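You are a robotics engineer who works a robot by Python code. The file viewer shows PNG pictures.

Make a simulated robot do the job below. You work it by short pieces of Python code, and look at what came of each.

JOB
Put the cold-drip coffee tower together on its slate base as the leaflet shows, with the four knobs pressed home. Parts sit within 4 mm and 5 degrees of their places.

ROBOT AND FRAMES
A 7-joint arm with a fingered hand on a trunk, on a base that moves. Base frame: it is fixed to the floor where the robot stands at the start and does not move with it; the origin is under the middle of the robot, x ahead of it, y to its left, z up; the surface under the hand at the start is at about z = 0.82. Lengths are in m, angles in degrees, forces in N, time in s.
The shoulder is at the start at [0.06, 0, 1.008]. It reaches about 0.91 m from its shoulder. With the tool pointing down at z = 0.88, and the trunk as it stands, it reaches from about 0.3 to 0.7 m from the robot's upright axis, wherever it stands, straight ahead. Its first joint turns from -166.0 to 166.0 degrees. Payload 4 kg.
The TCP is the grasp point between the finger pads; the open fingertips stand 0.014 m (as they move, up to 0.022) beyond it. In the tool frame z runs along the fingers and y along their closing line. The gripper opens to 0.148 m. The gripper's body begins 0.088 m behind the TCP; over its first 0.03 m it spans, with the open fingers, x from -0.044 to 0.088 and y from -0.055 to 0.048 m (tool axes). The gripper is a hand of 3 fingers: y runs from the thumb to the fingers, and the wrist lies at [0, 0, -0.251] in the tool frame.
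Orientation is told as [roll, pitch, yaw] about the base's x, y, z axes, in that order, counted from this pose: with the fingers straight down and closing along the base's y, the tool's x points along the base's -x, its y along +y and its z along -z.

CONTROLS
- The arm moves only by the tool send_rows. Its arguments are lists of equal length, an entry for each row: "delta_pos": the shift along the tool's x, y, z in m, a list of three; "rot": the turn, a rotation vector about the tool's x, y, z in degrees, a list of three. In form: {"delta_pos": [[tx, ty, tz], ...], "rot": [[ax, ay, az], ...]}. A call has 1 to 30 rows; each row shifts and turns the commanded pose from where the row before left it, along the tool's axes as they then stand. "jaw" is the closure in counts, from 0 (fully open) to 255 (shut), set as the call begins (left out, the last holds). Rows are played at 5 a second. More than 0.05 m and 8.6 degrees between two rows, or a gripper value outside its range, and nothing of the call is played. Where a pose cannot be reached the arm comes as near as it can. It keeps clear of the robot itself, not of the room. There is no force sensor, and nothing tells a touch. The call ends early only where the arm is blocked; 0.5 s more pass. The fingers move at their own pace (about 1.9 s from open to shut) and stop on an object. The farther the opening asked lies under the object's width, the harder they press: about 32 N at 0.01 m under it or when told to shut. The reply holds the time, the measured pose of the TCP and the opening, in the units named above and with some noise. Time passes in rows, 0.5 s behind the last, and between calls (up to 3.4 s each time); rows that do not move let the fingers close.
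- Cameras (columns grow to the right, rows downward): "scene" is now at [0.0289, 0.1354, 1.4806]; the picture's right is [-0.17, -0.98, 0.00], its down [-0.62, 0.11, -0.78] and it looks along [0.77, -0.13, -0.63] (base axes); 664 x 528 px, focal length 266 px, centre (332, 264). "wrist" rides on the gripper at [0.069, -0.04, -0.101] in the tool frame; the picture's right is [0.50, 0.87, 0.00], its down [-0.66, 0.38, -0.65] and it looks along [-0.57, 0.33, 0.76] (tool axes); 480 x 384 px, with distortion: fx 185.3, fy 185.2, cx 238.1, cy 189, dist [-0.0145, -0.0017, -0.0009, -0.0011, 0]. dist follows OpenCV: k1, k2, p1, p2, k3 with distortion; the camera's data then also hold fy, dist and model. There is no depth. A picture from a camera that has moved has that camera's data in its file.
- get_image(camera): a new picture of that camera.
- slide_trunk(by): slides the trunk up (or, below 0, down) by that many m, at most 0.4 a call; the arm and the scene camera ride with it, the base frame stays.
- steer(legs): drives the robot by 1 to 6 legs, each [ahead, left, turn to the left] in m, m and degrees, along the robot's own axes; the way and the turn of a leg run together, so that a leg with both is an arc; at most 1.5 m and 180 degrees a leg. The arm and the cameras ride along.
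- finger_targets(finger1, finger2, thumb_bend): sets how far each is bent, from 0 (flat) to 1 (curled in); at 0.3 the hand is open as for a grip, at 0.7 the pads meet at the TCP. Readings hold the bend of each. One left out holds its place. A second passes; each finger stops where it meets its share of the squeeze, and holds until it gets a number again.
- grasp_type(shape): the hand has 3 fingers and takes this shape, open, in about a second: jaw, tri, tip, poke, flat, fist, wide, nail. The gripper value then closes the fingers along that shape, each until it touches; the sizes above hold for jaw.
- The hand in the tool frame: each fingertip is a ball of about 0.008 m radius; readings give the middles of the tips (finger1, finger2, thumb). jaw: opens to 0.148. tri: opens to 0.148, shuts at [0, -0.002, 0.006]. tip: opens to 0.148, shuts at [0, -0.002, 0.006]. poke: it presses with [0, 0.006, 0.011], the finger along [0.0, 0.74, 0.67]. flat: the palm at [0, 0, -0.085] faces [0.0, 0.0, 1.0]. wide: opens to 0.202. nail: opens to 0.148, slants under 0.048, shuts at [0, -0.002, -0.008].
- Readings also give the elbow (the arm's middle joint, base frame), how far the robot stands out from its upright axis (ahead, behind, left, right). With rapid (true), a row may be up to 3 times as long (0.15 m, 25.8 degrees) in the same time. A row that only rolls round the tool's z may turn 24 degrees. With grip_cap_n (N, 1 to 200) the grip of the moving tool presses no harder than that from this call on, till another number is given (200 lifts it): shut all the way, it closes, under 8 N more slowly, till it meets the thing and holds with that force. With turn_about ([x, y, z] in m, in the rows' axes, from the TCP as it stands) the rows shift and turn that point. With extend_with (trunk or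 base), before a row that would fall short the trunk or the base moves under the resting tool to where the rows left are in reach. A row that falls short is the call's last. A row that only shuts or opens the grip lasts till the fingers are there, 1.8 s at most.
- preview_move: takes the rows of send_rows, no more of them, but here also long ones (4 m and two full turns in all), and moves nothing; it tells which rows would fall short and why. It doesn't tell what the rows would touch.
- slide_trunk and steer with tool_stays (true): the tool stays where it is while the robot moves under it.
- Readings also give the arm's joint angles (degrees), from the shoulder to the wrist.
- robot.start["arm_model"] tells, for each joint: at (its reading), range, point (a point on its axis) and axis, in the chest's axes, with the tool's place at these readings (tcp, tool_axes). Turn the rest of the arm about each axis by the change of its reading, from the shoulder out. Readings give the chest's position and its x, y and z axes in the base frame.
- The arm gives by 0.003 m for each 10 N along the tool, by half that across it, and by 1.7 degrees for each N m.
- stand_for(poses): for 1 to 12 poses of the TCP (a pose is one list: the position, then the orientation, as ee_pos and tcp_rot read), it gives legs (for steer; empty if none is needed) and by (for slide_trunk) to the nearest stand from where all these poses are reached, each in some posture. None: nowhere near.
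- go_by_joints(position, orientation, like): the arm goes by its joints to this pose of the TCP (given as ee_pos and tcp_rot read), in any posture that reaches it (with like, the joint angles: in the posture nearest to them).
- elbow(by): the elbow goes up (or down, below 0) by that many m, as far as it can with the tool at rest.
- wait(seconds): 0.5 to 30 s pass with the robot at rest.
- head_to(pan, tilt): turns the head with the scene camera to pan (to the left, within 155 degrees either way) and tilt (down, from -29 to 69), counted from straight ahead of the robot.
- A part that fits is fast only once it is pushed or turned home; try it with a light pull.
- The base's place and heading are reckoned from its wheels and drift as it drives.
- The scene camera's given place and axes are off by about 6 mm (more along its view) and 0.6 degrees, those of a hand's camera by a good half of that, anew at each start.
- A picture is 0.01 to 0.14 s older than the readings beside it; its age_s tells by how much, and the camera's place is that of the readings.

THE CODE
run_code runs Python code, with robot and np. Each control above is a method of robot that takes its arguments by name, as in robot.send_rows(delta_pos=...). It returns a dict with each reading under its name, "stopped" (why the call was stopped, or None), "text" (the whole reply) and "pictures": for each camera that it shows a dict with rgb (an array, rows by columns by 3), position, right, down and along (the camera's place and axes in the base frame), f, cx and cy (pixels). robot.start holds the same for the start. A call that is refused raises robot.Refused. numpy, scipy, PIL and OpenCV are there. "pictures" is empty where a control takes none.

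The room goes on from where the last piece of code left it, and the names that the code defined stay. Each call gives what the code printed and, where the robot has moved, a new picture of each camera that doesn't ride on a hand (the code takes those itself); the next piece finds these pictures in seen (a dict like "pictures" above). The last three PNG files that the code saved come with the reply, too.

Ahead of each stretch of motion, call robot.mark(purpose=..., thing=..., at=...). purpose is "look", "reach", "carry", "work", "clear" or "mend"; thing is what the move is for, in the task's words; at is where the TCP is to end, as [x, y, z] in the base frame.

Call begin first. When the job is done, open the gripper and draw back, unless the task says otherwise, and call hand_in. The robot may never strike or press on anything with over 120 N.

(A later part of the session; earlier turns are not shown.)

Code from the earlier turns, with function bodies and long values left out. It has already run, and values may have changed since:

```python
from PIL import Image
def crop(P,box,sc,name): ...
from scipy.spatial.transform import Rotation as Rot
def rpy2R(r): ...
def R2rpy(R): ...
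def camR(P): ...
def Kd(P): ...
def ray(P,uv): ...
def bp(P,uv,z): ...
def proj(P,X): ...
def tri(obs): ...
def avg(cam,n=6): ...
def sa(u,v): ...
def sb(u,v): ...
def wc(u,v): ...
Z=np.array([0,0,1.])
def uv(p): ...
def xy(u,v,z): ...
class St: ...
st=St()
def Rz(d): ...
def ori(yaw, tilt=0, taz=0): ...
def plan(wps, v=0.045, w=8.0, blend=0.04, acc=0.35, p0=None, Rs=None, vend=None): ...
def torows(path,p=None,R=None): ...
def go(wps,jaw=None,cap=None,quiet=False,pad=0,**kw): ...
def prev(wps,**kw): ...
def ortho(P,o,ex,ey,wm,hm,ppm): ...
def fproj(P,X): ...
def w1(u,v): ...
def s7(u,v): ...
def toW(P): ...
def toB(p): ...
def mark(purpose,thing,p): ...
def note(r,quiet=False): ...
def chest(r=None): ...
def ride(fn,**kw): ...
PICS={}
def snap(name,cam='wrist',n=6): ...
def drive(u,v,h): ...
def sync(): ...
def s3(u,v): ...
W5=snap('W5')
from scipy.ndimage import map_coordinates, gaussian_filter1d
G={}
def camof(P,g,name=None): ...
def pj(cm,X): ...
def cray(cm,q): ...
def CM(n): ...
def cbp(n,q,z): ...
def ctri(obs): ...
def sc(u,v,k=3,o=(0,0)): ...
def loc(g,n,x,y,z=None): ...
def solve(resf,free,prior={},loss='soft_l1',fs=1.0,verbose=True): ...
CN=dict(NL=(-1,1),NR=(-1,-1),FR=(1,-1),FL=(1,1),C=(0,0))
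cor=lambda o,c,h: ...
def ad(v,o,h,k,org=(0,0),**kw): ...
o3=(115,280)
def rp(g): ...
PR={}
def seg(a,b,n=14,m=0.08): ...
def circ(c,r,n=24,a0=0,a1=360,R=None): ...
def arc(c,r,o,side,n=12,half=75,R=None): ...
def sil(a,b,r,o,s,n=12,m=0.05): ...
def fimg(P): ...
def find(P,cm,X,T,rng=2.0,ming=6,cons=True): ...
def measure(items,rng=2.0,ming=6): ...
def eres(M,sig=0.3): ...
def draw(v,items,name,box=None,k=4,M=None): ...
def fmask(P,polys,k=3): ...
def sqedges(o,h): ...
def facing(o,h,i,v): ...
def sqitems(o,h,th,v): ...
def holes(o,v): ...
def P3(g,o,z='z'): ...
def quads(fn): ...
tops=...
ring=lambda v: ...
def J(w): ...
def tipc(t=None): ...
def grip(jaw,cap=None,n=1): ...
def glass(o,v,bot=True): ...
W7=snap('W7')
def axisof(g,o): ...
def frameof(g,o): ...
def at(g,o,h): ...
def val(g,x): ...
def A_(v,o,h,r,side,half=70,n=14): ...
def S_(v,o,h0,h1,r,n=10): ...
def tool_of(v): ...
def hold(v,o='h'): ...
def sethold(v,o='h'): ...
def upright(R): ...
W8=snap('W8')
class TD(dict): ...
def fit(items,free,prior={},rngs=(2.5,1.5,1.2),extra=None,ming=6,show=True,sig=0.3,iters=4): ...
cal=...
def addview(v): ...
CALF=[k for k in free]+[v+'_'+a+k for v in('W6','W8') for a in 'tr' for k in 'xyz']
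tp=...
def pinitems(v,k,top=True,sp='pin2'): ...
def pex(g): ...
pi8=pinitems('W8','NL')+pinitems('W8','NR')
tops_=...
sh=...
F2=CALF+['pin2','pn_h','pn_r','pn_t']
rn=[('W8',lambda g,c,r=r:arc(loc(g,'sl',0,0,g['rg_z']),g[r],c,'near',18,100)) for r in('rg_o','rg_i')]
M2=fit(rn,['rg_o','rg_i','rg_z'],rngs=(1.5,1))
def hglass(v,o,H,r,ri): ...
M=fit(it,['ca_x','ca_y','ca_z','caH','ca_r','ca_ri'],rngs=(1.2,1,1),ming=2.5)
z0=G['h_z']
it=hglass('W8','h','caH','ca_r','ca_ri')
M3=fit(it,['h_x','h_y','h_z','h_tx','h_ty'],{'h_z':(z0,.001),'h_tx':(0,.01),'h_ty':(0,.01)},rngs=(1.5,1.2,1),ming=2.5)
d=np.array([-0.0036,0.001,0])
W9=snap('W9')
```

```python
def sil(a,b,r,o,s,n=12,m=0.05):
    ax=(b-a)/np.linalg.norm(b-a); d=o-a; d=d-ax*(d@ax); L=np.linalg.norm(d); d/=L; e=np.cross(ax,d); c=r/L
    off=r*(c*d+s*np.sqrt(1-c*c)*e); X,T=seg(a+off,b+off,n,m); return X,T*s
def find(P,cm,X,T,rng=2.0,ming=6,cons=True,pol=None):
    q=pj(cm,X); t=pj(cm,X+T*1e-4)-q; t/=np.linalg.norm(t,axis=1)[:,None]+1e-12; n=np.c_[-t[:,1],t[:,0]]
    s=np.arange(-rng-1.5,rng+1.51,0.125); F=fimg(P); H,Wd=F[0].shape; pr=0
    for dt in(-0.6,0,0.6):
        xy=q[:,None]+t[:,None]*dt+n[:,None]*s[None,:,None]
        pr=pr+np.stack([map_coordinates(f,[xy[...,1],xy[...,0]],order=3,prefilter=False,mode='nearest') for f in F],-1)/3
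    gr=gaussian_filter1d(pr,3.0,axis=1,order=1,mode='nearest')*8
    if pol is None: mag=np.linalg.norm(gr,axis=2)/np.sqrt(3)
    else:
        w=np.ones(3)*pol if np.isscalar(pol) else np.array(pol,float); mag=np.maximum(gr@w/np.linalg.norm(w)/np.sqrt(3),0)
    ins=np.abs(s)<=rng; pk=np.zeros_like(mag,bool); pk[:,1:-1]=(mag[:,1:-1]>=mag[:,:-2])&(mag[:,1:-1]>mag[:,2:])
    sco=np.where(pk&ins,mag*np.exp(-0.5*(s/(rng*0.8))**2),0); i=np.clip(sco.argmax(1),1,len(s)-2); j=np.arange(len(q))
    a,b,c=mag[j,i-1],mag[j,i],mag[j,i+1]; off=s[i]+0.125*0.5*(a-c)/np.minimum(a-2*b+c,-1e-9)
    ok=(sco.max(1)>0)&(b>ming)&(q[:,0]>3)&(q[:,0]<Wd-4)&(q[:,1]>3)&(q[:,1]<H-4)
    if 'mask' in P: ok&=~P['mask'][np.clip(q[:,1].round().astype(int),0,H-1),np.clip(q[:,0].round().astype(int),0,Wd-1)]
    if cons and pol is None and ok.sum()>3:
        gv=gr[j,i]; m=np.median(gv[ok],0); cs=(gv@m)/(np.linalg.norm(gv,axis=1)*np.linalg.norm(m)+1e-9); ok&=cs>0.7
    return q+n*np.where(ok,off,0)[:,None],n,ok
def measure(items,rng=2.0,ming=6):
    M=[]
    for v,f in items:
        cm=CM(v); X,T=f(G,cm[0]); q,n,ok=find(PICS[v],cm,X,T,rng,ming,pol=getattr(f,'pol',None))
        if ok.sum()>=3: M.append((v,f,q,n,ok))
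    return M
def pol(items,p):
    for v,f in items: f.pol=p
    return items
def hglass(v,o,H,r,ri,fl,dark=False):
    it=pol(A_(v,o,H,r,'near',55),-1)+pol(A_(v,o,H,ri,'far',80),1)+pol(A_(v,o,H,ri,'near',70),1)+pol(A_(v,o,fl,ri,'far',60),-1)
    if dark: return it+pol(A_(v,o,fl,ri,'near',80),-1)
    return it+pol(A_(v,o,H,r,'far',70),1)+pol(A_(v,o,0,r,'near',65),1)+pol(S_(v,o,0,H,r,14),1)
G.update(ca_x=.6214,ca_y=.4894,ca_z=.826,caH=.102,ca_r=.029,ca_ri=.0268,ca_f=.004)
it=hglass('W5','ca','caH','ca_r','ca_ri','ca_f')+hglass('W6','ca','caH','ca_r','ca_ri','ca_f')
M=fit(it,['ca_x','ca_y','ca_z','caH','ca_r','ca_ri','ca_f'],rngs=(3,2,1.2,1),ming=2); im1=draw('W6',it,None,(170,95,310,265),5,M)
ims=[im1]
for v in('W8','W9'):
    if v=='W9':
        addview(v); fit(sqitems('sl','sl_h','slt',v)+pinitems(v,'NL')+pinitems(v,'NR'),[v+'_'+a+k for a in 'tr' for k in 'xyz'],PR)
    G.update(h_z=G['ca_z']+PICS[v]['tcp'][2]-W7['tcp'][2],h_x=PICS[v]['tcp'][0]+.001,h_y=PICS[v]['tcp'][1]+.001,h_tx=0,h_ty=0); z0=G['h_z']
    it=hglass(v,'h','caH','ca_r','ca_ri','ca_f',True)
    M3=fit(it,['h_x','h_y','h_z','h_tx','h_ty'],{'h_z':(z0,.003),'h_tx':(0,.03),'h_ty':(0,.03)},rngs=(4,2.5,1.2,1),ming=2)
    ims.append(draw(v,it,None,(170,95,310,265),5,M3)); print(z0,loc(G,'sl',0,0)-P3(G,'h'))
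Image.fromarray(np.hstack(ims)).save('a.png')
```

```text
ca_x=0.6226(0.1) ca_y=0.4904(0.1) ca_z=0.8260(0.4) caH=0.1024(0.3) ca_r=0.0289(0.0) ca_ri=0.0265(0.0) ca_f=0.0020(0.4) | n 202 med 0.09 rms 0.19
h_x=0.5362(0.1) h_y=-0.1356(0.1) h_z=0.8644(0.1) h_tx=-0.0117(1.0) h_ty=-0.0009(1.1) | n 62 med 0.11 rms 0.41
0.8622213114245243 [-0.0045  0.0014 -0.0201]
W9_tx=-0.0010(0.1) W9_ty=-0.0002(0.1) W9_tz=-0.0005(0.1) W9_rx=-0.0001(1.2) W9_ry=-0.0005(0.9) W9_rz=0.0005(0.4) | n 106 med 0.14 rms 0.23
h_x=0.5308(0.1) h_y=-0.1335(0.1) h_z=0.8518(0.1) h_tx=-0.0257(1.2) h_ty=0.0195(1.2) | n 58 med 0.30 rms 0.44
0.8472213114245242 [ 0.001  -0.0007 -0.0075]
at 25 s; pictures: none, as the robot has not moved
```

View /workdir/runs/start0/a.png

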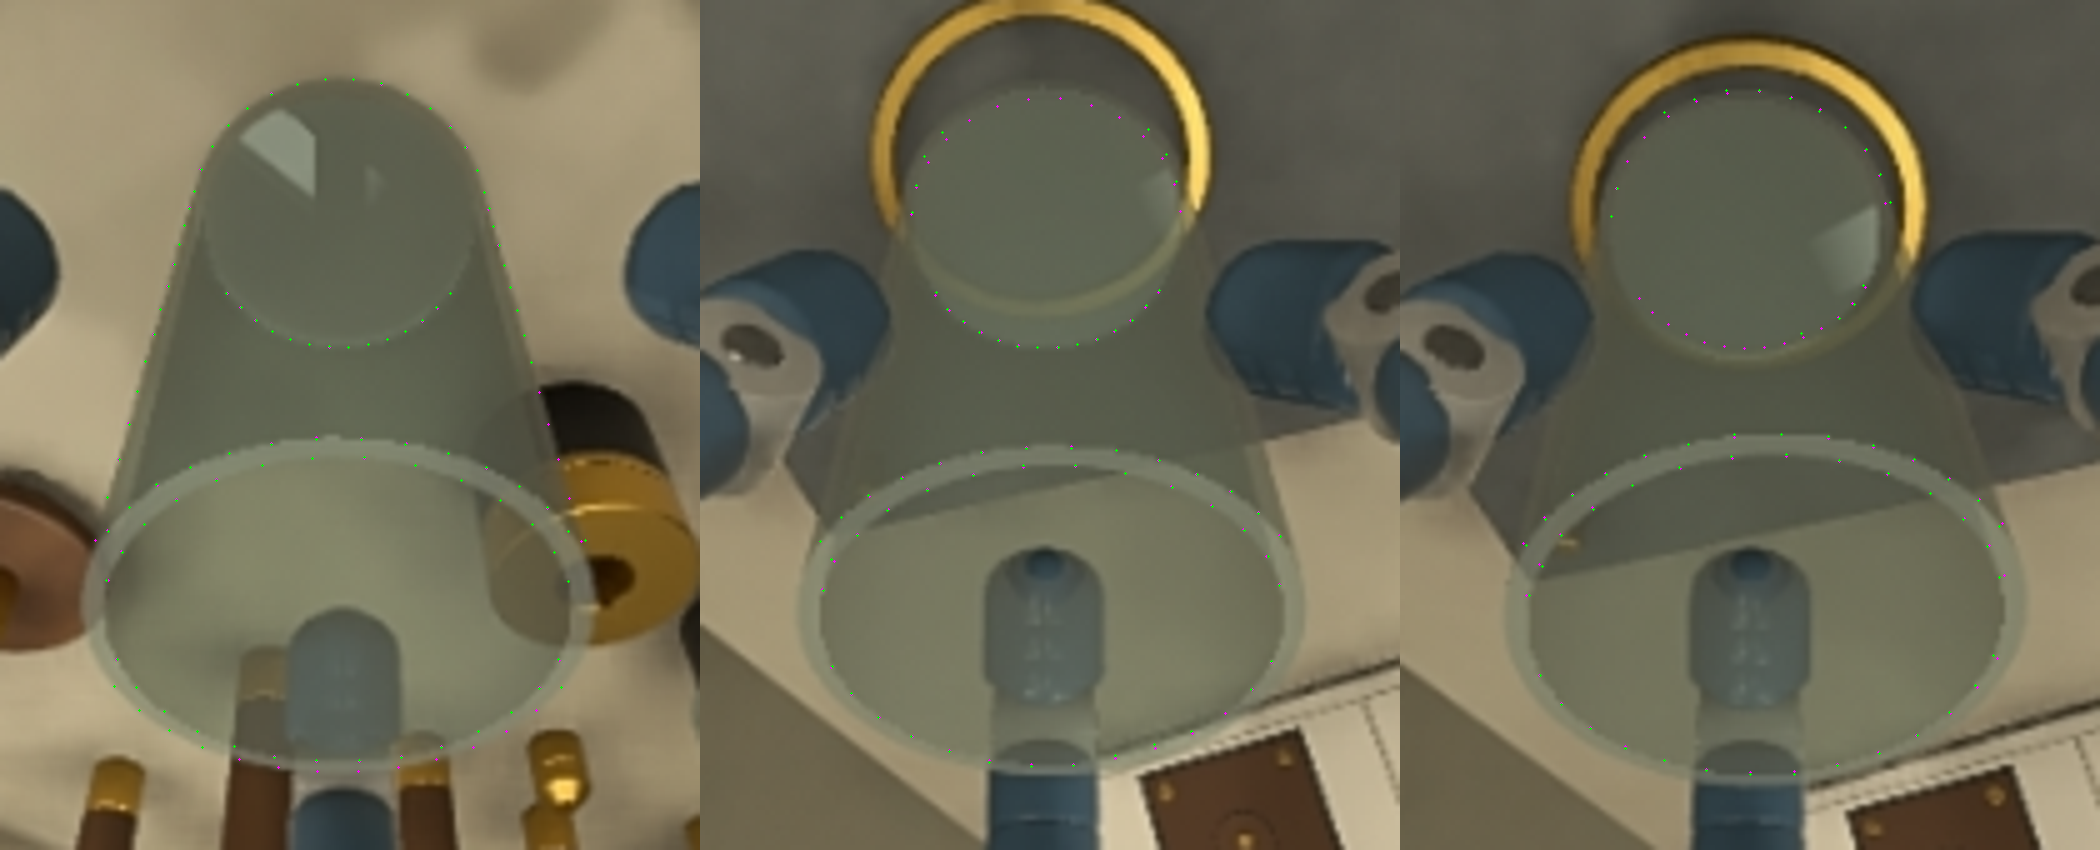

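```python
mark('mend','carafe',st.p)
d=np.array([-0.0016,0.0014,0]); p=st.p.copy()
go([(p+[0,0,0.006],None,0.006),(p+d+[0,0,0.006],None,0.002),(p+d+[0,0,0.0005],None,0.004)],blend=0.001,acc=1)
W10=snap('W10'); crop(W10,(150,60,330,270),5,'a.png'); print(tipc())
```

```text
t 26.1 tcp [ 0.5291 -0.1338  0.9196] err mm [ 1.8 -0.   5.7] deg [-0.13 -0.52  0.11] w 0.0527 J [14.7, 43.4, -36.6, 102.3, 36.1, 45.2, -98.5] chest z 1.1492  
(array([0.0011, 0.002 , 0.0048]), np.float64(0.033455345108545094))
at 26 s; pictures: scene, a.png
```

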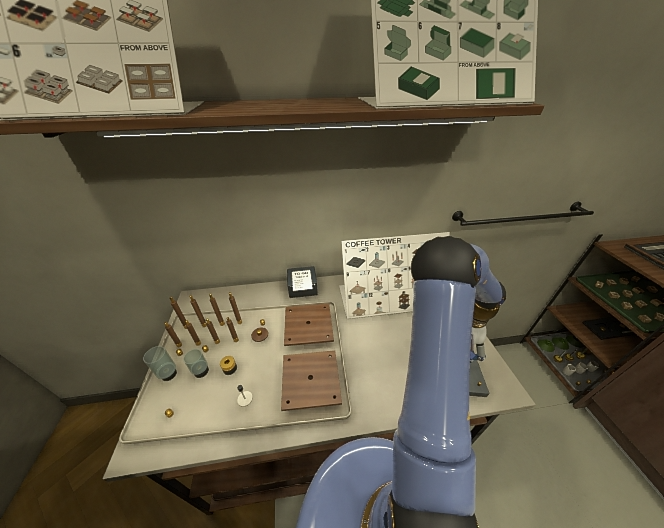

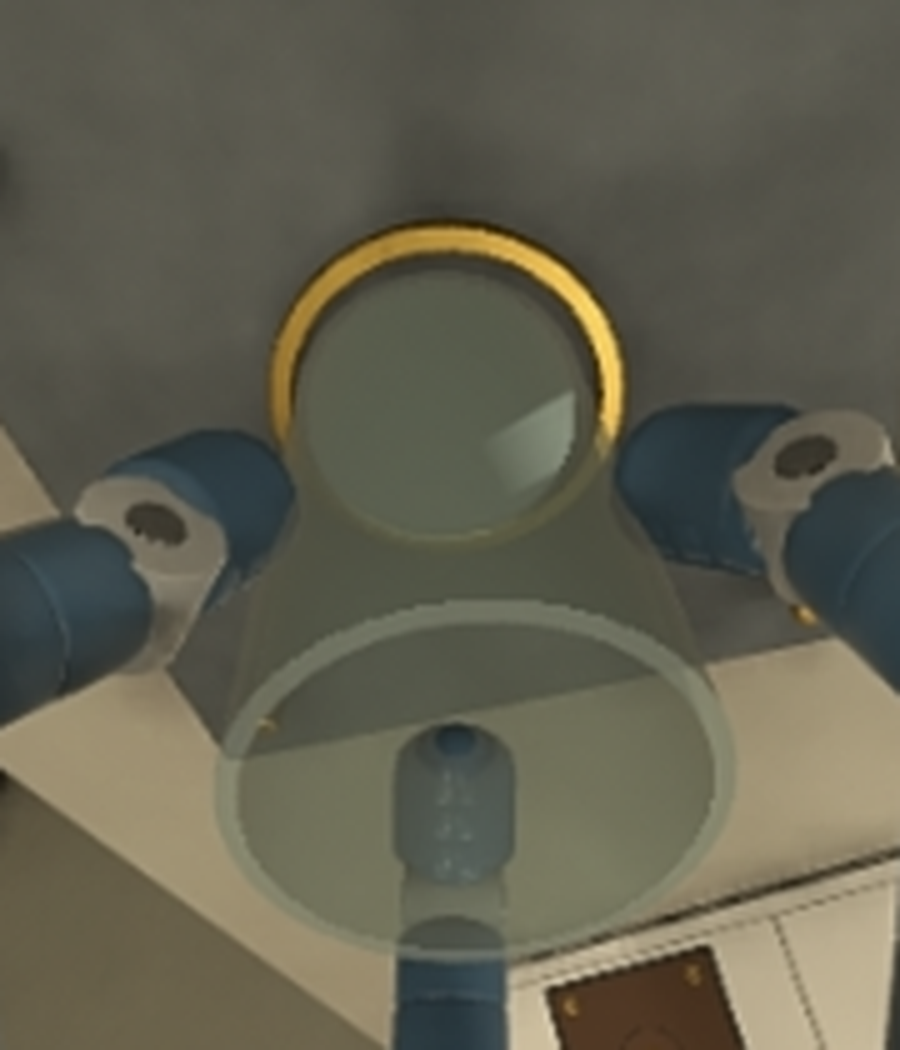

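```python
go([(st.p+[0,0,0.012],None,0.006)],acc=1)
v='W11'; snap(v); addview(v)
def locview(v,items): return fit(items,[v+'_'+a+k for a in 'tr' for k in 'xyz'],PR,show=False)
ringn=lambda v:pol([(v,lambda g,c:arc(loc(g,'sl',0,0,g['rg_z']),g['rg_o'],c,'near',18,100))],-1)+pol([(v,lambda g,c:arc(loc(g,'sl',0,0,g['rg_z']),g['rg_i'],c,'near',18,100))],1)
def hglass(v,o,H,r,ri,fl,rd):
    return pol(A_(v,o,H,r,'near',55),-1)+pol(A_(v,o,H,ri,'far',80),1)+pol(A_(v,o,H,ri,'near',70),1)+pol(A_(v,o,fl,ri,'far',45),-1)+pol(A_(v,o,0,rd,'near',80),-1)
G['ca_rd']=.0275; ims=[]
for v in('W8','W9','W10','W11'):
    if v=='W10': addview(v)
    locview(v,sqitems('sl','sl_h','slt',v)+pinitems(v,'NL')+pinitems(v,'NR')+ringn(v))
    G.update(h_z=G['ca_z']+PICS[v]['tcp'][2]-W7['tcp'][2]+.002,h_x=PICS[v]['tcp'][0]+.001,h_y=PICS[v]['tcp'][1]+.000,h_tx=-.01,h_ty=0 if v=='W8' else .02); z0=G['h_z']
    it=hglass(v,'h','caH','ca_r','ca_ri','ca_f','ca_rd')
    if v in('W9','W10'): it.pop(3)
    M3=fit(it,['h_x','h_y','h_z','h_tx','h_ty']+(['ca_rd'] if v=='W8' else []),{'h_z':(z0,.003),'h_tx':(0,.05),'h_ty':(0,.05)},rngs=(4,2.5,1.2,1),ming=2)
    ims.append(draw(v,it+ringn(v),None,(175,95,305,260),5,M3)); print(v,z0,loc(G,'sl',0,0)-P3(G,'h'))
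Image.fromarray(np.hstack(ims[2:])).save('a.png')
```

```text
t 27.7 tcp [ 0.5306 -0.1342  0.9257] err mm [ 3.3 -0.4 -0.2] deg [ 0.22 -0.32  0.11] w 0.0523 J [14.6, 42.8, -36.9, 101.8, 35.2, 46.5, -97.8] chest z 1.1477  
h_x=0.5364(0.1) h_y=-0.1357(0.1) h_z=0.8642(0.1) h_tx=-0.0124(0.9) h_ty=-0.0006(1.1) ca_rd=0.0274(0.1) | n 68 med 0.12 rms 0.29
W8 0.8642213114245243 [-0.0046  0.0015 -0.0199]
h_x=0.5316(0.1) h_y=-0.1352(0.2) h_z=0.8514(0.1) h_tx=-0.0295(1.1) h_ty=0.0332(1.4) | n 55 med 0.20 rms 0.34
W9 0.8492213114245242 [ 0.0002  0.001  -0.0071]
h_x=0.5310(0.1) h_y=-0.1356(0.2) h_z=0.8505(0.1) h_tx=-0.0322(1.0) h_ty=0.0639(1.5) | n 54 med 0.14 rms 0.27
W10 0.8486213114245242 [ 0.0007  0.0014 -0.0062]
h_x=0.5331(0.1) h_y=-0.1347(0.1) h_z=0.8543(0.1) h_tx=-0.0292(1.0) h_ty=0.0172(1.2) | n 66 med 0.12 rms 0.27
W11 0.8547213114245242 [-0.0013  0.0005 -0.01  ]
at 28 s; pictures: scene, a.png
```

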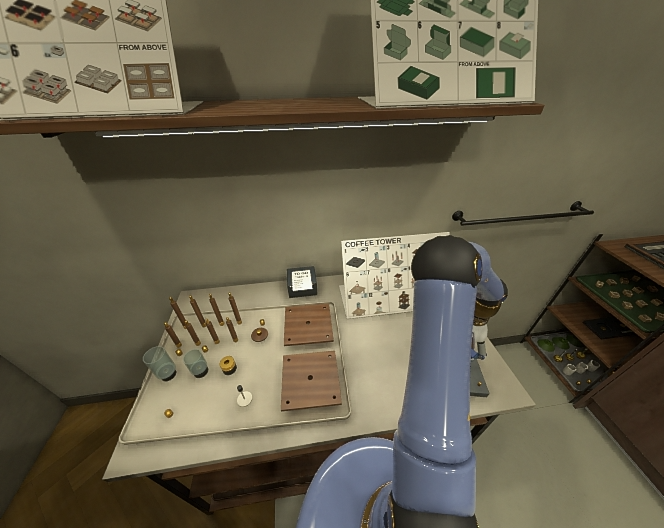

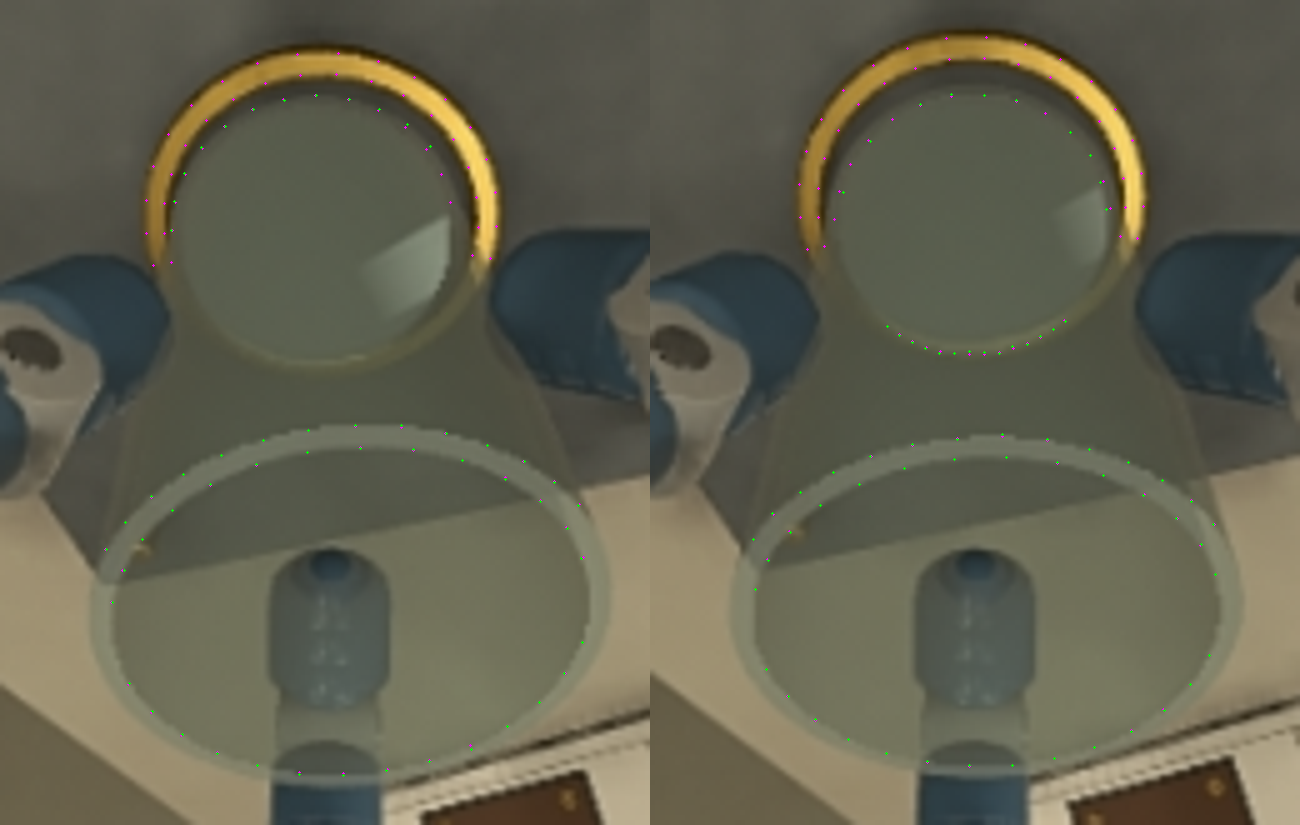

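```python
def correct(target,dz,o='h',gain=1.0,tilt=True,v=0.006,extra=np.zeros(3)):
    # turn the held part upright about its foot and bring the foot over target, lowering by dz
    f=P3(G,o); a=axisof(G,o); ax=np.cross(a,Z); s=np.linalg.norm(ax)
    D=Rot.from_rotvec(ax/s*np.arcsin(s)).as_matrix() if tilt and s>1e-6 else np.eye(3)
    lever=st.mp-f; d=np.r_[(np.array(target)-f)[:2]*gain,-dz]+extra
    pn=st.p+(D@lever-lever)+d; print('shift mm',np.round(d*1e3,1),'turn deg %.2f'%np.degrees(np.arcsin(s)))
    return go([(pn,D@st.R,v)],acc=1,w=1.5)
correct(loc(G,'sl',0,0)+[-0.0004,0.0003,0],0.005,v=0.003)
def cafit(v):
    snap(v); addview(v); locview(v,sqitems('sl','sl_h','slt',v)+pinitems(v,'NL')+pinitems(v,'NR')+ringn(v))
    G.update(h_z=G['ca_z']+PICS[v]['tcp'][2]-W7['tcp'][2]+.002,h_x=G['sl_x'],h_y=G['sl_y'],h_tx=0,h_ty=0); z0=G['h_z']
    it=hglass(v,'h','caH','ca_r','ca_ri','ca_f','ca_rd'); it.pop(3)
    M3=fit(it,['h_x','h_y','h_z','h_tx','h_ty'],{'h_z':(z0,.003),'h_tx':(0,.05),'h_ty':(0,.05)},rngs=(4,2.5,1.2,1),ming=2)
    draw(v,it+ringn(v),'a.png',(175,95,305,260),6,M3); print(v,z0,loc(G,'sl',0,0)-P3(G,'h'))
cafit('W12')
```

```text
shift mm [-1.7  0.8 -5. ] turn deg 1.94
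t 28.5 tcp [ 0.5307 -0.1349  0.9206] err mm [ 3.  -0.7 -0.4] deg [-0.07 -0.2   0.1 ] w 0.0523 J [14.7, 44.5, -37.0, 99.9, 34.4, 48.5, -96.6] chest z 1.1477  
h_x=0.5293(0.1) h_y=-0.1333(0.1) h_z=0.8498(0.1) h_tx=0.0155(1.1) h_ty=0.0054(1.4) | n 55 med 0.18 rms 0.30
W12 0.8496213114245241 [ 0.0025 -0.0009 -0.0055]
at 29 s; pictures: scene, a.png
```

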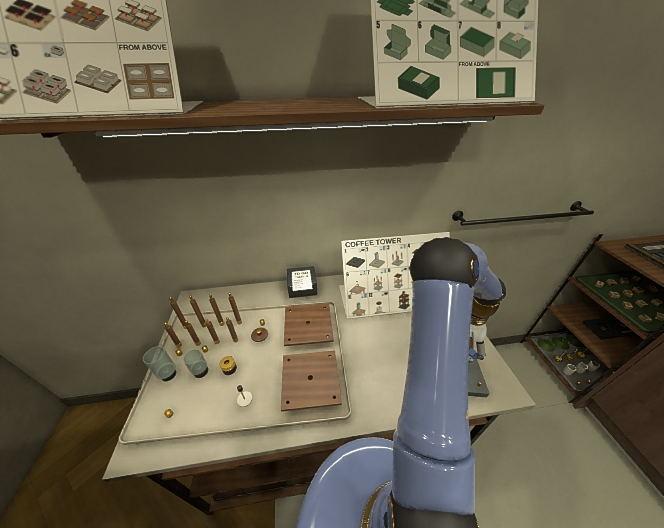

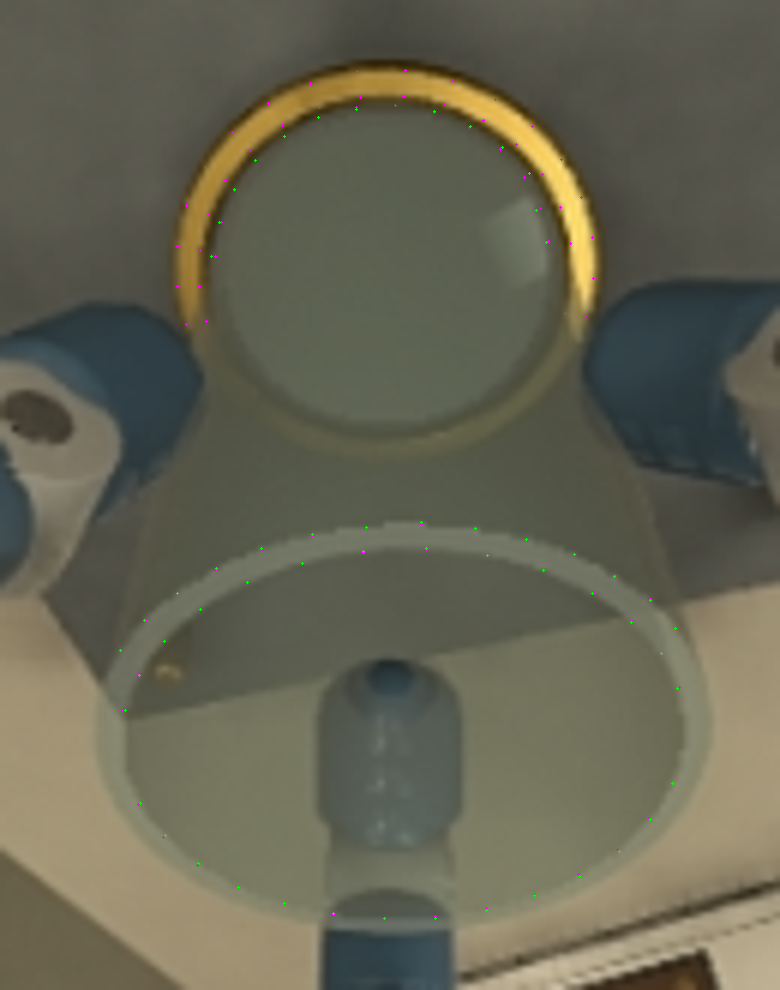

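```python
mark('carry','carafe',st.p+[0,0,-0.005])
go([(st.p+[0.0011,0.0001,-0.005],None,0.002)],acc=1)
cafit('W13')
```

```text
t 29.3 tcp [ 0.53   -0.1335  0.9188] err mm [1.2 0.7 2.8] deg [-0.11 -0.34  0.1 ] w 0.0524 J [14.9, 44.8, -36.8, 99.9, 34.6, 48.2, -96.7] chest z 1.1478  
h_x=0.5297(0.1) h_y=-0.1337(0.1) h_z=0.8482(0.1) h_tx=0.0076(1.1) h_ty=0.0052(1.4) | n 56 med 0.19 rms 0.33
W13 0.8478213114245243 [ 0.002  -0.0005 -0.0039]
at 29 s; pictures: scene, a.png
```

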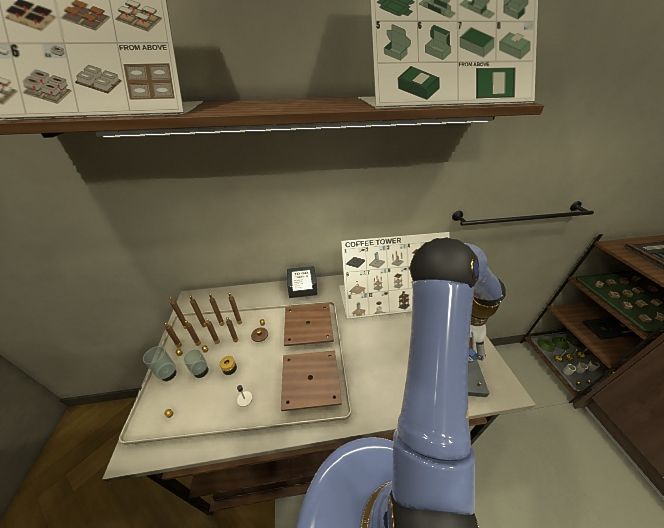

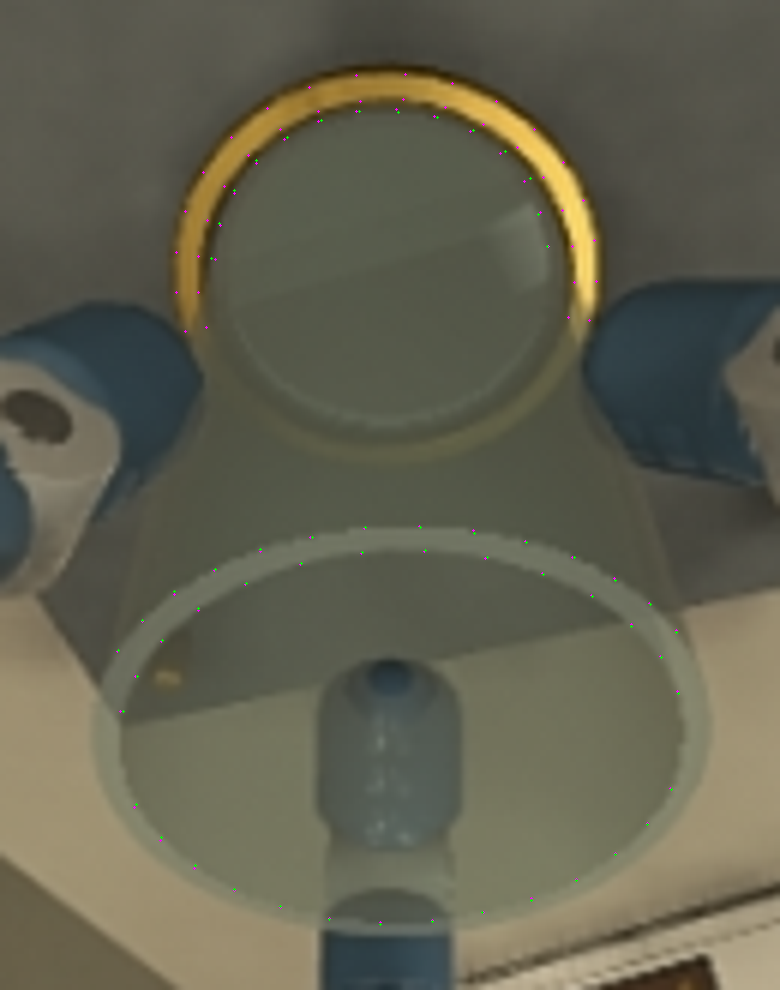

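```python
mark('clear','carafe',st.p+[0,0,0.08])
grip(J(0.085))
st.p=st.mp+[0,0,-0.001]
W14=snap('W14')
mark('reach','long rod',[0.824,0.562,0.945])
go([(st.p+[0,0,0.085],None),([0.66,0.30,1.07],ori(-100))],jaw=J(0.085),blend=0.03)
W15=snap('W15'); S15=snap('S15','scene',4)
mark('look','room beside the base',st.p)
r=robot.head_to(pan=55,tilt=69); note(r); print(r['stands out'])
S16=snap('S16','scene',4); print(S16['position'])
crop(W14,(150,60,330,270),4,'a.png'); crop(W15,(0,0,480,384),2,'b.png'); crop(S16,(0,0,664,528),2,'c.png')
```

```text
t 30.7 tcp [ 0.5302 -0.1336  0.9157] err mm [ 1.4  0.5 -0.3] deg [-0.02 -0.29  0.1 ] w 0.0835 J [14.9, 45.0, -36.6, 100.0, 34.7, 48.0, -96.8] chest z 1.1477  
  tips [[0.0427, 0.0248, 0.0062], [-0.0427, 0.0248, 0.0048], [0.0, -0.0497, 0.0063]] centre [-0.     -0.0002  0.0058] rho 0.0495 [0.48, 0.47, 0.48]
t 34.1 tcp [0.6582 0.2994 1.0716] err mm [-1.8 -0.6  1.6] deg [-0.02 -0.1   0.4 ] w 0.0838 J [-45.7, 37.9, -49.8, 85.4, 29.9, 70.5, 2.7] chest z 1.148  
t 35.9 tcp [0.6583 0.2997 1.0712] err mm [-1.7 -0.3  1.2] deg [ 0.08 -0.12  0.1 ] w 0.0838 J [-45.7, 38.0, -49.8, 85.4, 30.0, 70.5, 3.0] chest z 1.148  
[0.612, 0.318, 0.327, 0.303]
[0.0766 0.3703 1.5813]
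at 36 s; pictures: scene, a.png, b.png, c.png
```

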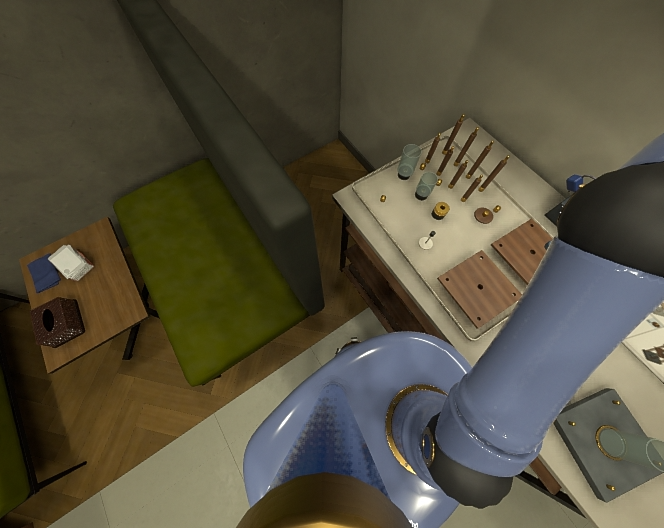

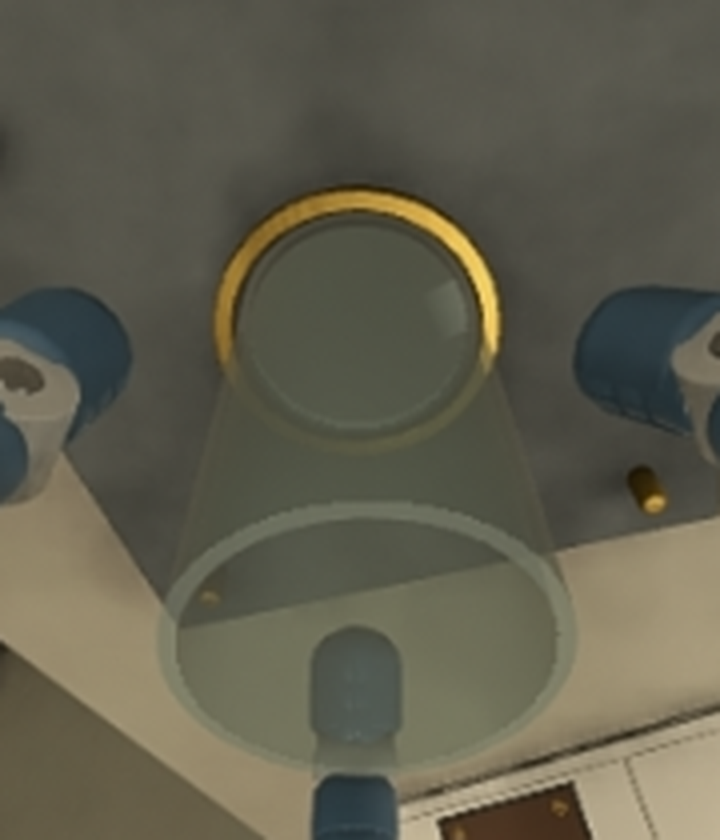

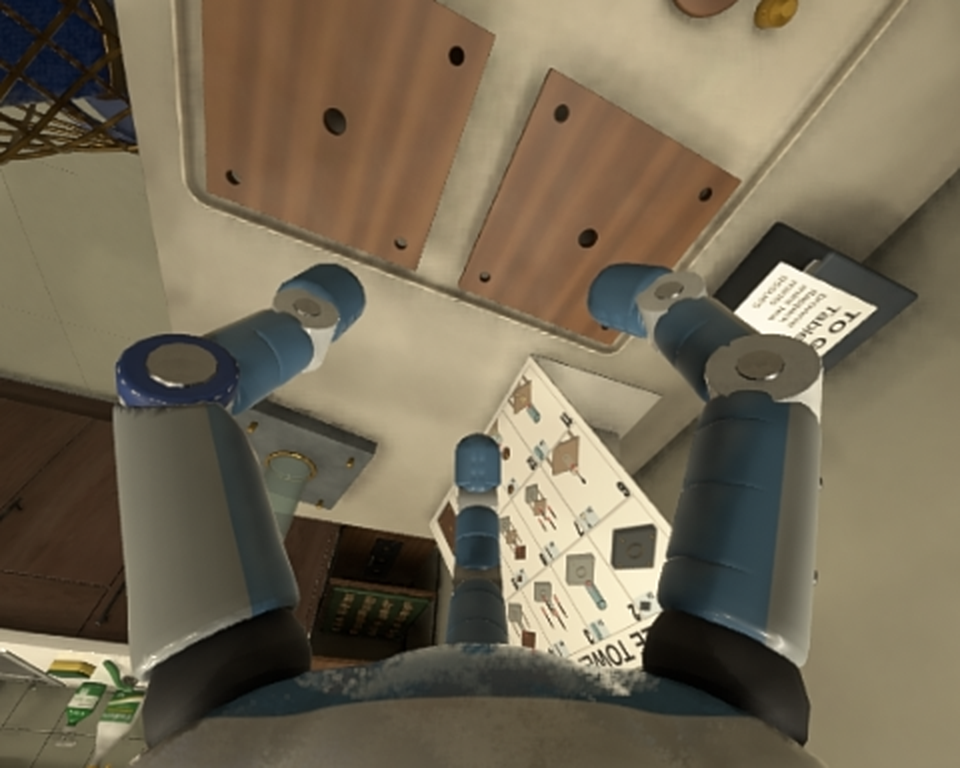

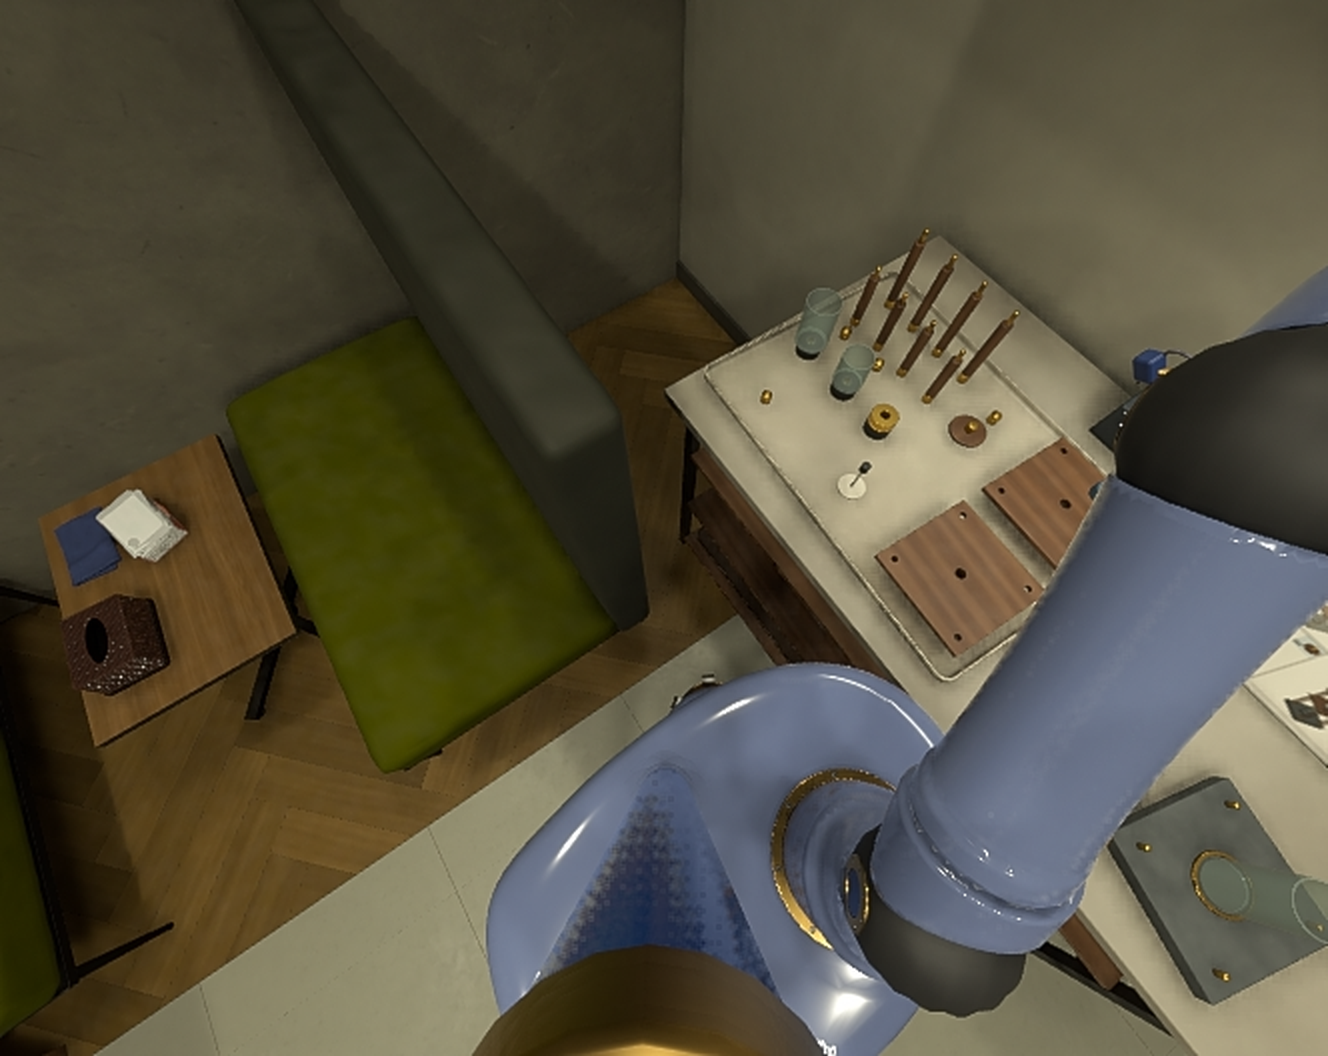

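```python
c,A=chest(); print(c)
q=lambda u,v:sc(u,v,2)
for z in(0.0,0.1,0.2): print('pod',z,[ (cbp('S16',q(*p),z)-c)[:2] for p in[(672,700),(690,682),(712,676)]])
for z in(0.9,0.95): print('dome',z,[ (cbp('S16',q(*p),z)-c)[:2] for p in[(490,900),(560,800),(650,725),(740,675),(820,663),(900,690)]])
print('rug edge',cbp('S16',q(740,617),0),cbp('S16',q(100,1054),0))
for z in(0.15,0.2,0.25): print('bench low end',z,cbp('S16',q(648,612),z),cbp('S16',q(618,631),z),cbp('S16',q(410,766),z))
print('seat corner',ctri([('S16',q(385,765)),('S16',q(385,765.1))])[0] if 0 else '')
print('back top',ctri([('S16',q(552,455)),('S0',(38,338)),('S2',(50,398))]),ctri([('S16',q(620,415)),('S0',(80,299)),('S2',(103,349))]))
print('low corner',ctri([('S16',q(648,612)),('S0',(216.5,461)),('S2',(226,476))]))
for z in(0.06,0.08,0.1): print('shelf',z,cbp('S16',q(686,541),z),cbp('S16',q(776,662),z))
print('wall',cbp('S16',q(678,277),0))
# finger shape from the pictures
def fingerpts(v,pts,k):
    P=PICS[v]; out=[]
    for p in pts:
        o,d=cray(CM(v),sc(*p,k)); o=P['tR'].T@(o-P['tcp']); d=P['tR'].T@d; X=o+d*(0.011-o[0])/d[0]; out.append(np.round([-X[1],X[2]],3).tolist())
    return out
print(fingerpts('W4',[(275,545),(307,393)],3),fingerpts('W6',[(182,364),(305,306)],2),fingerpts('W7',[(235,365),(359,329)],2))
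```

```text
[0.1079 0.1715 1.148 ]
pod 0.0 [array([0.0388, 0.2696]), array([0.1098, 0.2815]), array([0.1723, 0.2597])]
pod 0.1 [array([0.0343, 0.265 ]), array([0.1008, 0.2762]), array([0.1594, 0.2557])]
pod 0.2 [array([0.0298, 0.2604]), array([0.0919, 0.2709]), array([0.1465, 0.2518])]
dome 0.9 [array([-0.2843,  0.1672]), array([-0.1719,  0.2096]), array([-0.0401,  0.2195]), array([0.0864, 0.2056]), array([0.1794, 0.1607]), array([0.2408, 0.0799])]
dome 0.95 [array([-0.266 ,  0.1694]), array([-0.1618,  0.2087]), array([-0.0395,  0.2179]), array([0.0778, 0.205 ]), array([0.1641, 0.1634]), array([0.221 , 0.0884])]
rug edge [0.4513 0.524  0.    ] [-1.3934  0.5344  0.    ]
bench low end 0.15 [0.2147 0.6613 0.15  ] [0.1188 0.6632 0.15  ] [-0.4868  0.6678  0.15  ]
bench low end 0.2 [0.2099 0.6512 0.2   ] [0.1173 0.6529 0.2   ] [-0.4672  0.6574  0.2   ]
bench low end 0.25 [0.2051 0.641  0.25  ] [0.1158 0.6427 0.25  ] [-0.4477  0.647   0.25  ]
seat corner 
back top (array([0.1108, 0.6373, 1.1533]), [[-8.0, 1.5], [-19.3, 2.6], [25.8, -10.8]]) (array([0.1948, 0.6358, 1.1565]), [[-3.5, -0.4], [-8.3, -0.2], [10.7, -2.2]])
low corner (array([0.2028, 0.6471, 0.2195]), [[-0.8, 0.6], [0.6, 1.6], [0.0, -3.0]])
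shelf 0.06 [0.4411 0.7988 0.06  ] [0.4443 0.3592 0.06  ]
shelf 0.08 [0.4363 0.7932 0.08  ] [0.4395 0.3594 0.08  ]
shelf 0.1 [0.4315 0.7876 0.1   ] [0.4346 0.3595 0.1   ]
wall [1.0638 1.7472 0.    ]
[[0.066, -0.048], [0.077, -0.018]] [[0.066, -0.047], [0.055, -0.018]] [[0.059, -0.044], [0.042, -0.018]]
at 36 s; pictures: none, as the robot has not moved
```

```python
G.update(rr=.008,pr=.004,fr=.0085,fh=.012,Lh=.130,Lt=.156,Kh=.100,Kt=.122,ty_z=.8245)
RODS=['L1','L2','L3','L4','K1','K2','K3','K4']
def roditems(v,o,T,parts='wpb',lo=0.016,hi=None,zkey=None):
    def A(g,h): return np.array([g[o+'_x'],g[o+'_y'],g[zkey or o+'_z']])+axisof(g,o)*h
    it=[]
    if 'w' in parts: it+=[(v,lambda g,c,s=s:sil(A(g,lo),A(g,hi or g[T+'h']),g['rr'],c,s,16)) for s in(1,-1)]
    if 'p' in parts: it+=[(v,lambda g,c,s=s:sil(A(g,g[T+'h']+.008),A(g,g[T+'t']-.002),g['pr'],c,s,5)) for s in(1,-1)]
    if 't' in parts: it+=[(v,lambda g,c:arc(A(g,g[T+'t']-.001),g['pr'],c,'far',7,55,frameof(g,o)))]
    if 'b' in parts: it+=[(v,lambda g,c:arc(A(g,0),g['fr'],c,'near',9,65,frameof(g,o)))]+[(v,lambda g,c,s=s:sil(A(g,0),A(g,g['fh']),g['fr'],c,s,3,.2)) for s in(1,-1)]
    if 's' in parts: it+=pol([(v,lambda g,c:arc(A(g,g[T+'h']),g['rr'],c,'near',7,50,frameof(g,o)))],-1)
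    return it
for k,(a,b) in tops.items():
    X,_=ctri([('S3',sc(*a,6,o3)),('W5',sc(*b))]); G[k+'_x'],G[k+'_y']=X[:2]
G['L3_x']=(G['L2_x']+G['L4_x'])/2;G['L3_y']=(G['L2_y']+G['L4_y'])/2
W5.pop('mask',None)
it=[]
for o in RODS:
    for v in('S3','S16'): it+=pol(roditems(v,o,o[0],'wb',zkey='ty_z'),1)
    if o in('L1','L4','K1','K3','K4'): it+=pol(roditems('W5',o,o[0],'wb',zkey='ty_z'),1)+pol(roditems('W5',o,o[0],'pt' if o!='K1' else '',zkey='ty_z'),(-.3,.2,1))+roditems('W5',o,o[0],'s',zkey='ty_z')
    if o in('L1','K3','K4','L4'): it+=pol(roditems('W6',o,o[0],'wb',hi=.08,zkey='ty_z'),1)
    if o in('K4',): it+=pol(roditems('W4',o,o[0],'wb',zkey='ty_z'),1)
addview('S16')
for k in 'xyz': PR['S16_t'+k]=(0,.003);PR['S16_r'+k]=(0,.005)
it+=sqitems('b1','bh','bt','S16')+sqitems('sl','sl_h','slt','S16')[1:3]
fr=[o+a for o in RODS for a in('_x','_y')]+['rr','pr','fr','Lh','Lt','Kh','Kt','ty_z']+['S16_'+a+k for a in 'tr' for k in 'xyz']
M=fit(it,fr,PR,rngs=(2.5,2,1.2,1))
draw('W5',it,'a.png',(170,170,315,315),8,M);draw('S16',it,'b.png',(410,105,520,210),8,M);
```

```text
L1_x=0.8242(0.3) L1_y=0.5607(0.1) L2_x=0.8275(0.4) L2_y=0.6258(0.2) L3_x=0.8303(0.4) L3_y=0.6906(0.2) L4_x=0.8335(0.2) L4_y=0.7555(0.2) K1_x=0.7446(0.2) K1_y=0.5647(0.1) K2_x=0.7472(0.4) K2_y=0.6295(0.2) K3_x=0.7504(0.2) K3_y=0.6943(0.2) K4_x=0.7536(0.1) K4_y=0.7594(0.2) rr=0.0086(0.0) pr=0.0041(0.1) fr=0.0087(0.1) Lh=0.1338(0.2) Lt=0.1559(0.2) Kh=0.1040(0.2) Kt=0.1222(0.2) ty_z=0.8242(0.2) S16_tx=0.0008(0.9) S16_ty=-0.0004(0.7) S16_tz=-0.0014(0.8) S16_rx=0.0002(0.6) S16_ry=0.0015(1.2) S16_rz=-0.0012(0.4) | n 1376 med 0.08 rms 0.14
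at 36 s; pictures: a.png, b.png
```

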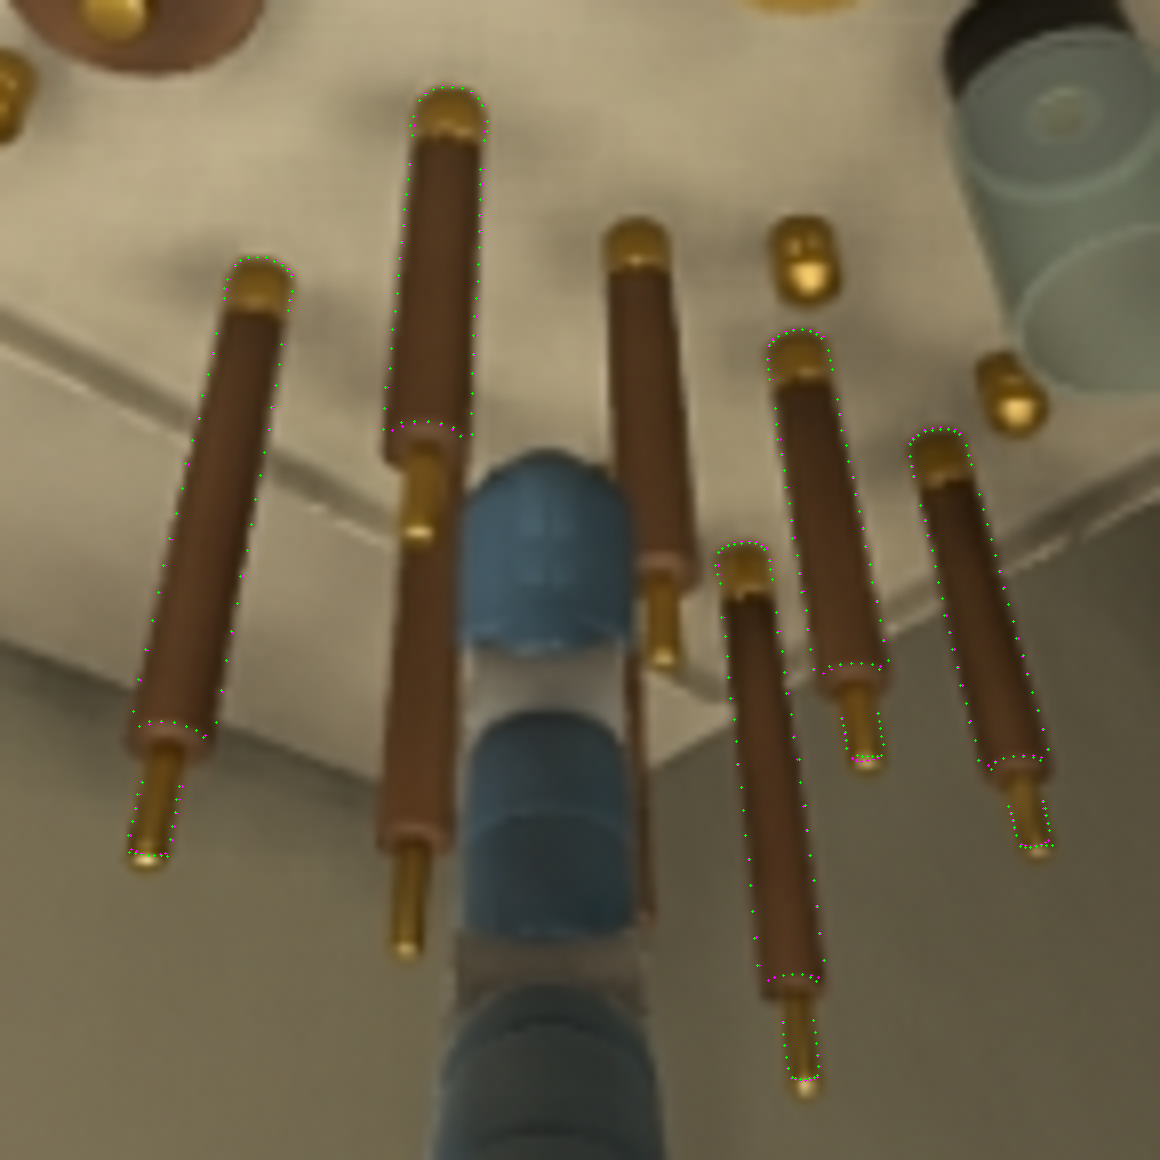

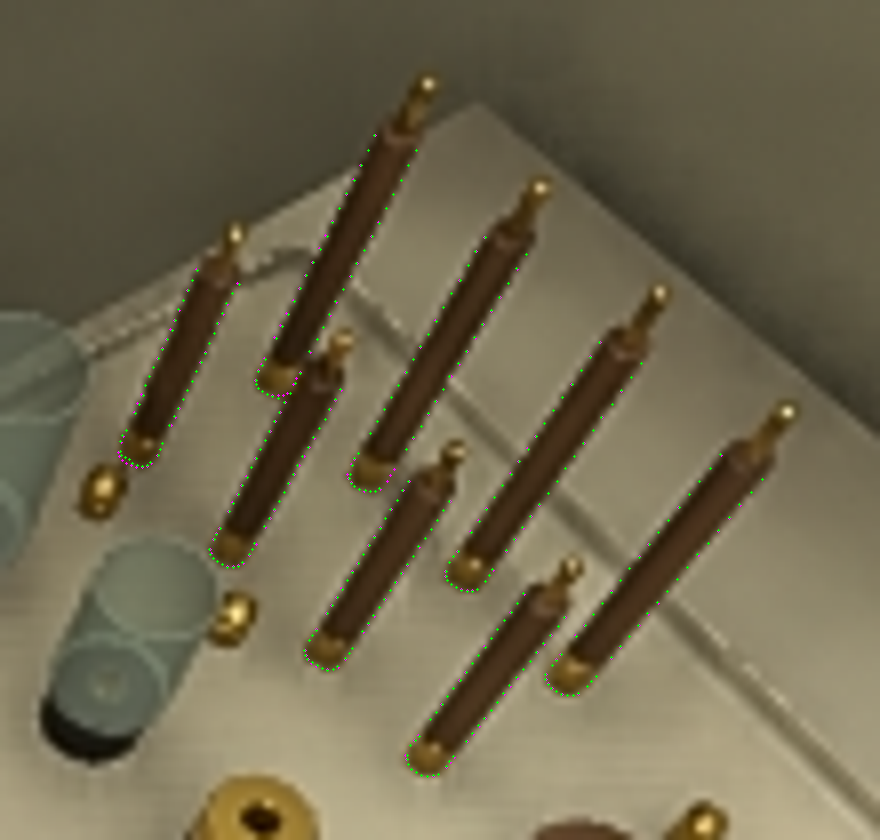

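```python
mark('reach','long rod',[0.824,0.561,0.95])
drive(0.124,0.338,0)
r=robot.head_to(pan=-12,tilt=52); note(r,True)
S17=snap('S17','scene',4); W17=snap('W17')
def fold():
    s='st%d'%st.stand; a=G[s+'_a']; D=Rz(np.degrees(a)); piv=np.array([0.11,0.25,0]); t=piv-D@piv+np.array([G[s+'_x'],G[s+'_y'],0])
    st.Rc=D@st.Rc; st.tc=D@st.tc+t; st.p=D@st.p+t; st.R=D@st.R; st.mp=D@st.mp+t; st.mR=D@st.mR; st.stand+=1
def reloc(items,views,rngs=(5,3,1.5,1.2)):
    s='st%d'%st.stand; G.update({s+'_x':0.,s+'_y':0.,s+'_a':0.}); fr=[s+'_x',s+'_y',s+'_a']; pr=dict(PR); pr.update({s+'_x':(0,.01),s+'_y':(0,.01),s+'_a':(0,.02)})
    fit(items,fr,pr,rngs=rngs[:2],show=False)
    for v in views: addview(v); fr+=[v+'_'+a+k for a in 'tr' for k in 'xyz']
    pr.update(PR); return fit(items,fr,pr,rngs=rngs[2:],show=fr[:3])
crop(W17,(0,0,480,384),2,'a.png')
```

```text
t 37.7 tcp [0.6803 0.4434 1.0711] err mm [-1.6 -0.1  0.9] deg [ 0.1  -0.11  0.19] w 0.0838 J [-45.6, 38.0, -49.8, 85.3, 30.0, 70.5, 2.9] chest z 1.1482  
chest [0.1264 0.3304 1.1482] heading -0.30563430223920135 [0.612, 0.327, 0.313, 0.301] [0.2402, 0.2606, -21.5]
at 39 s; pictures: scene, a.png
```

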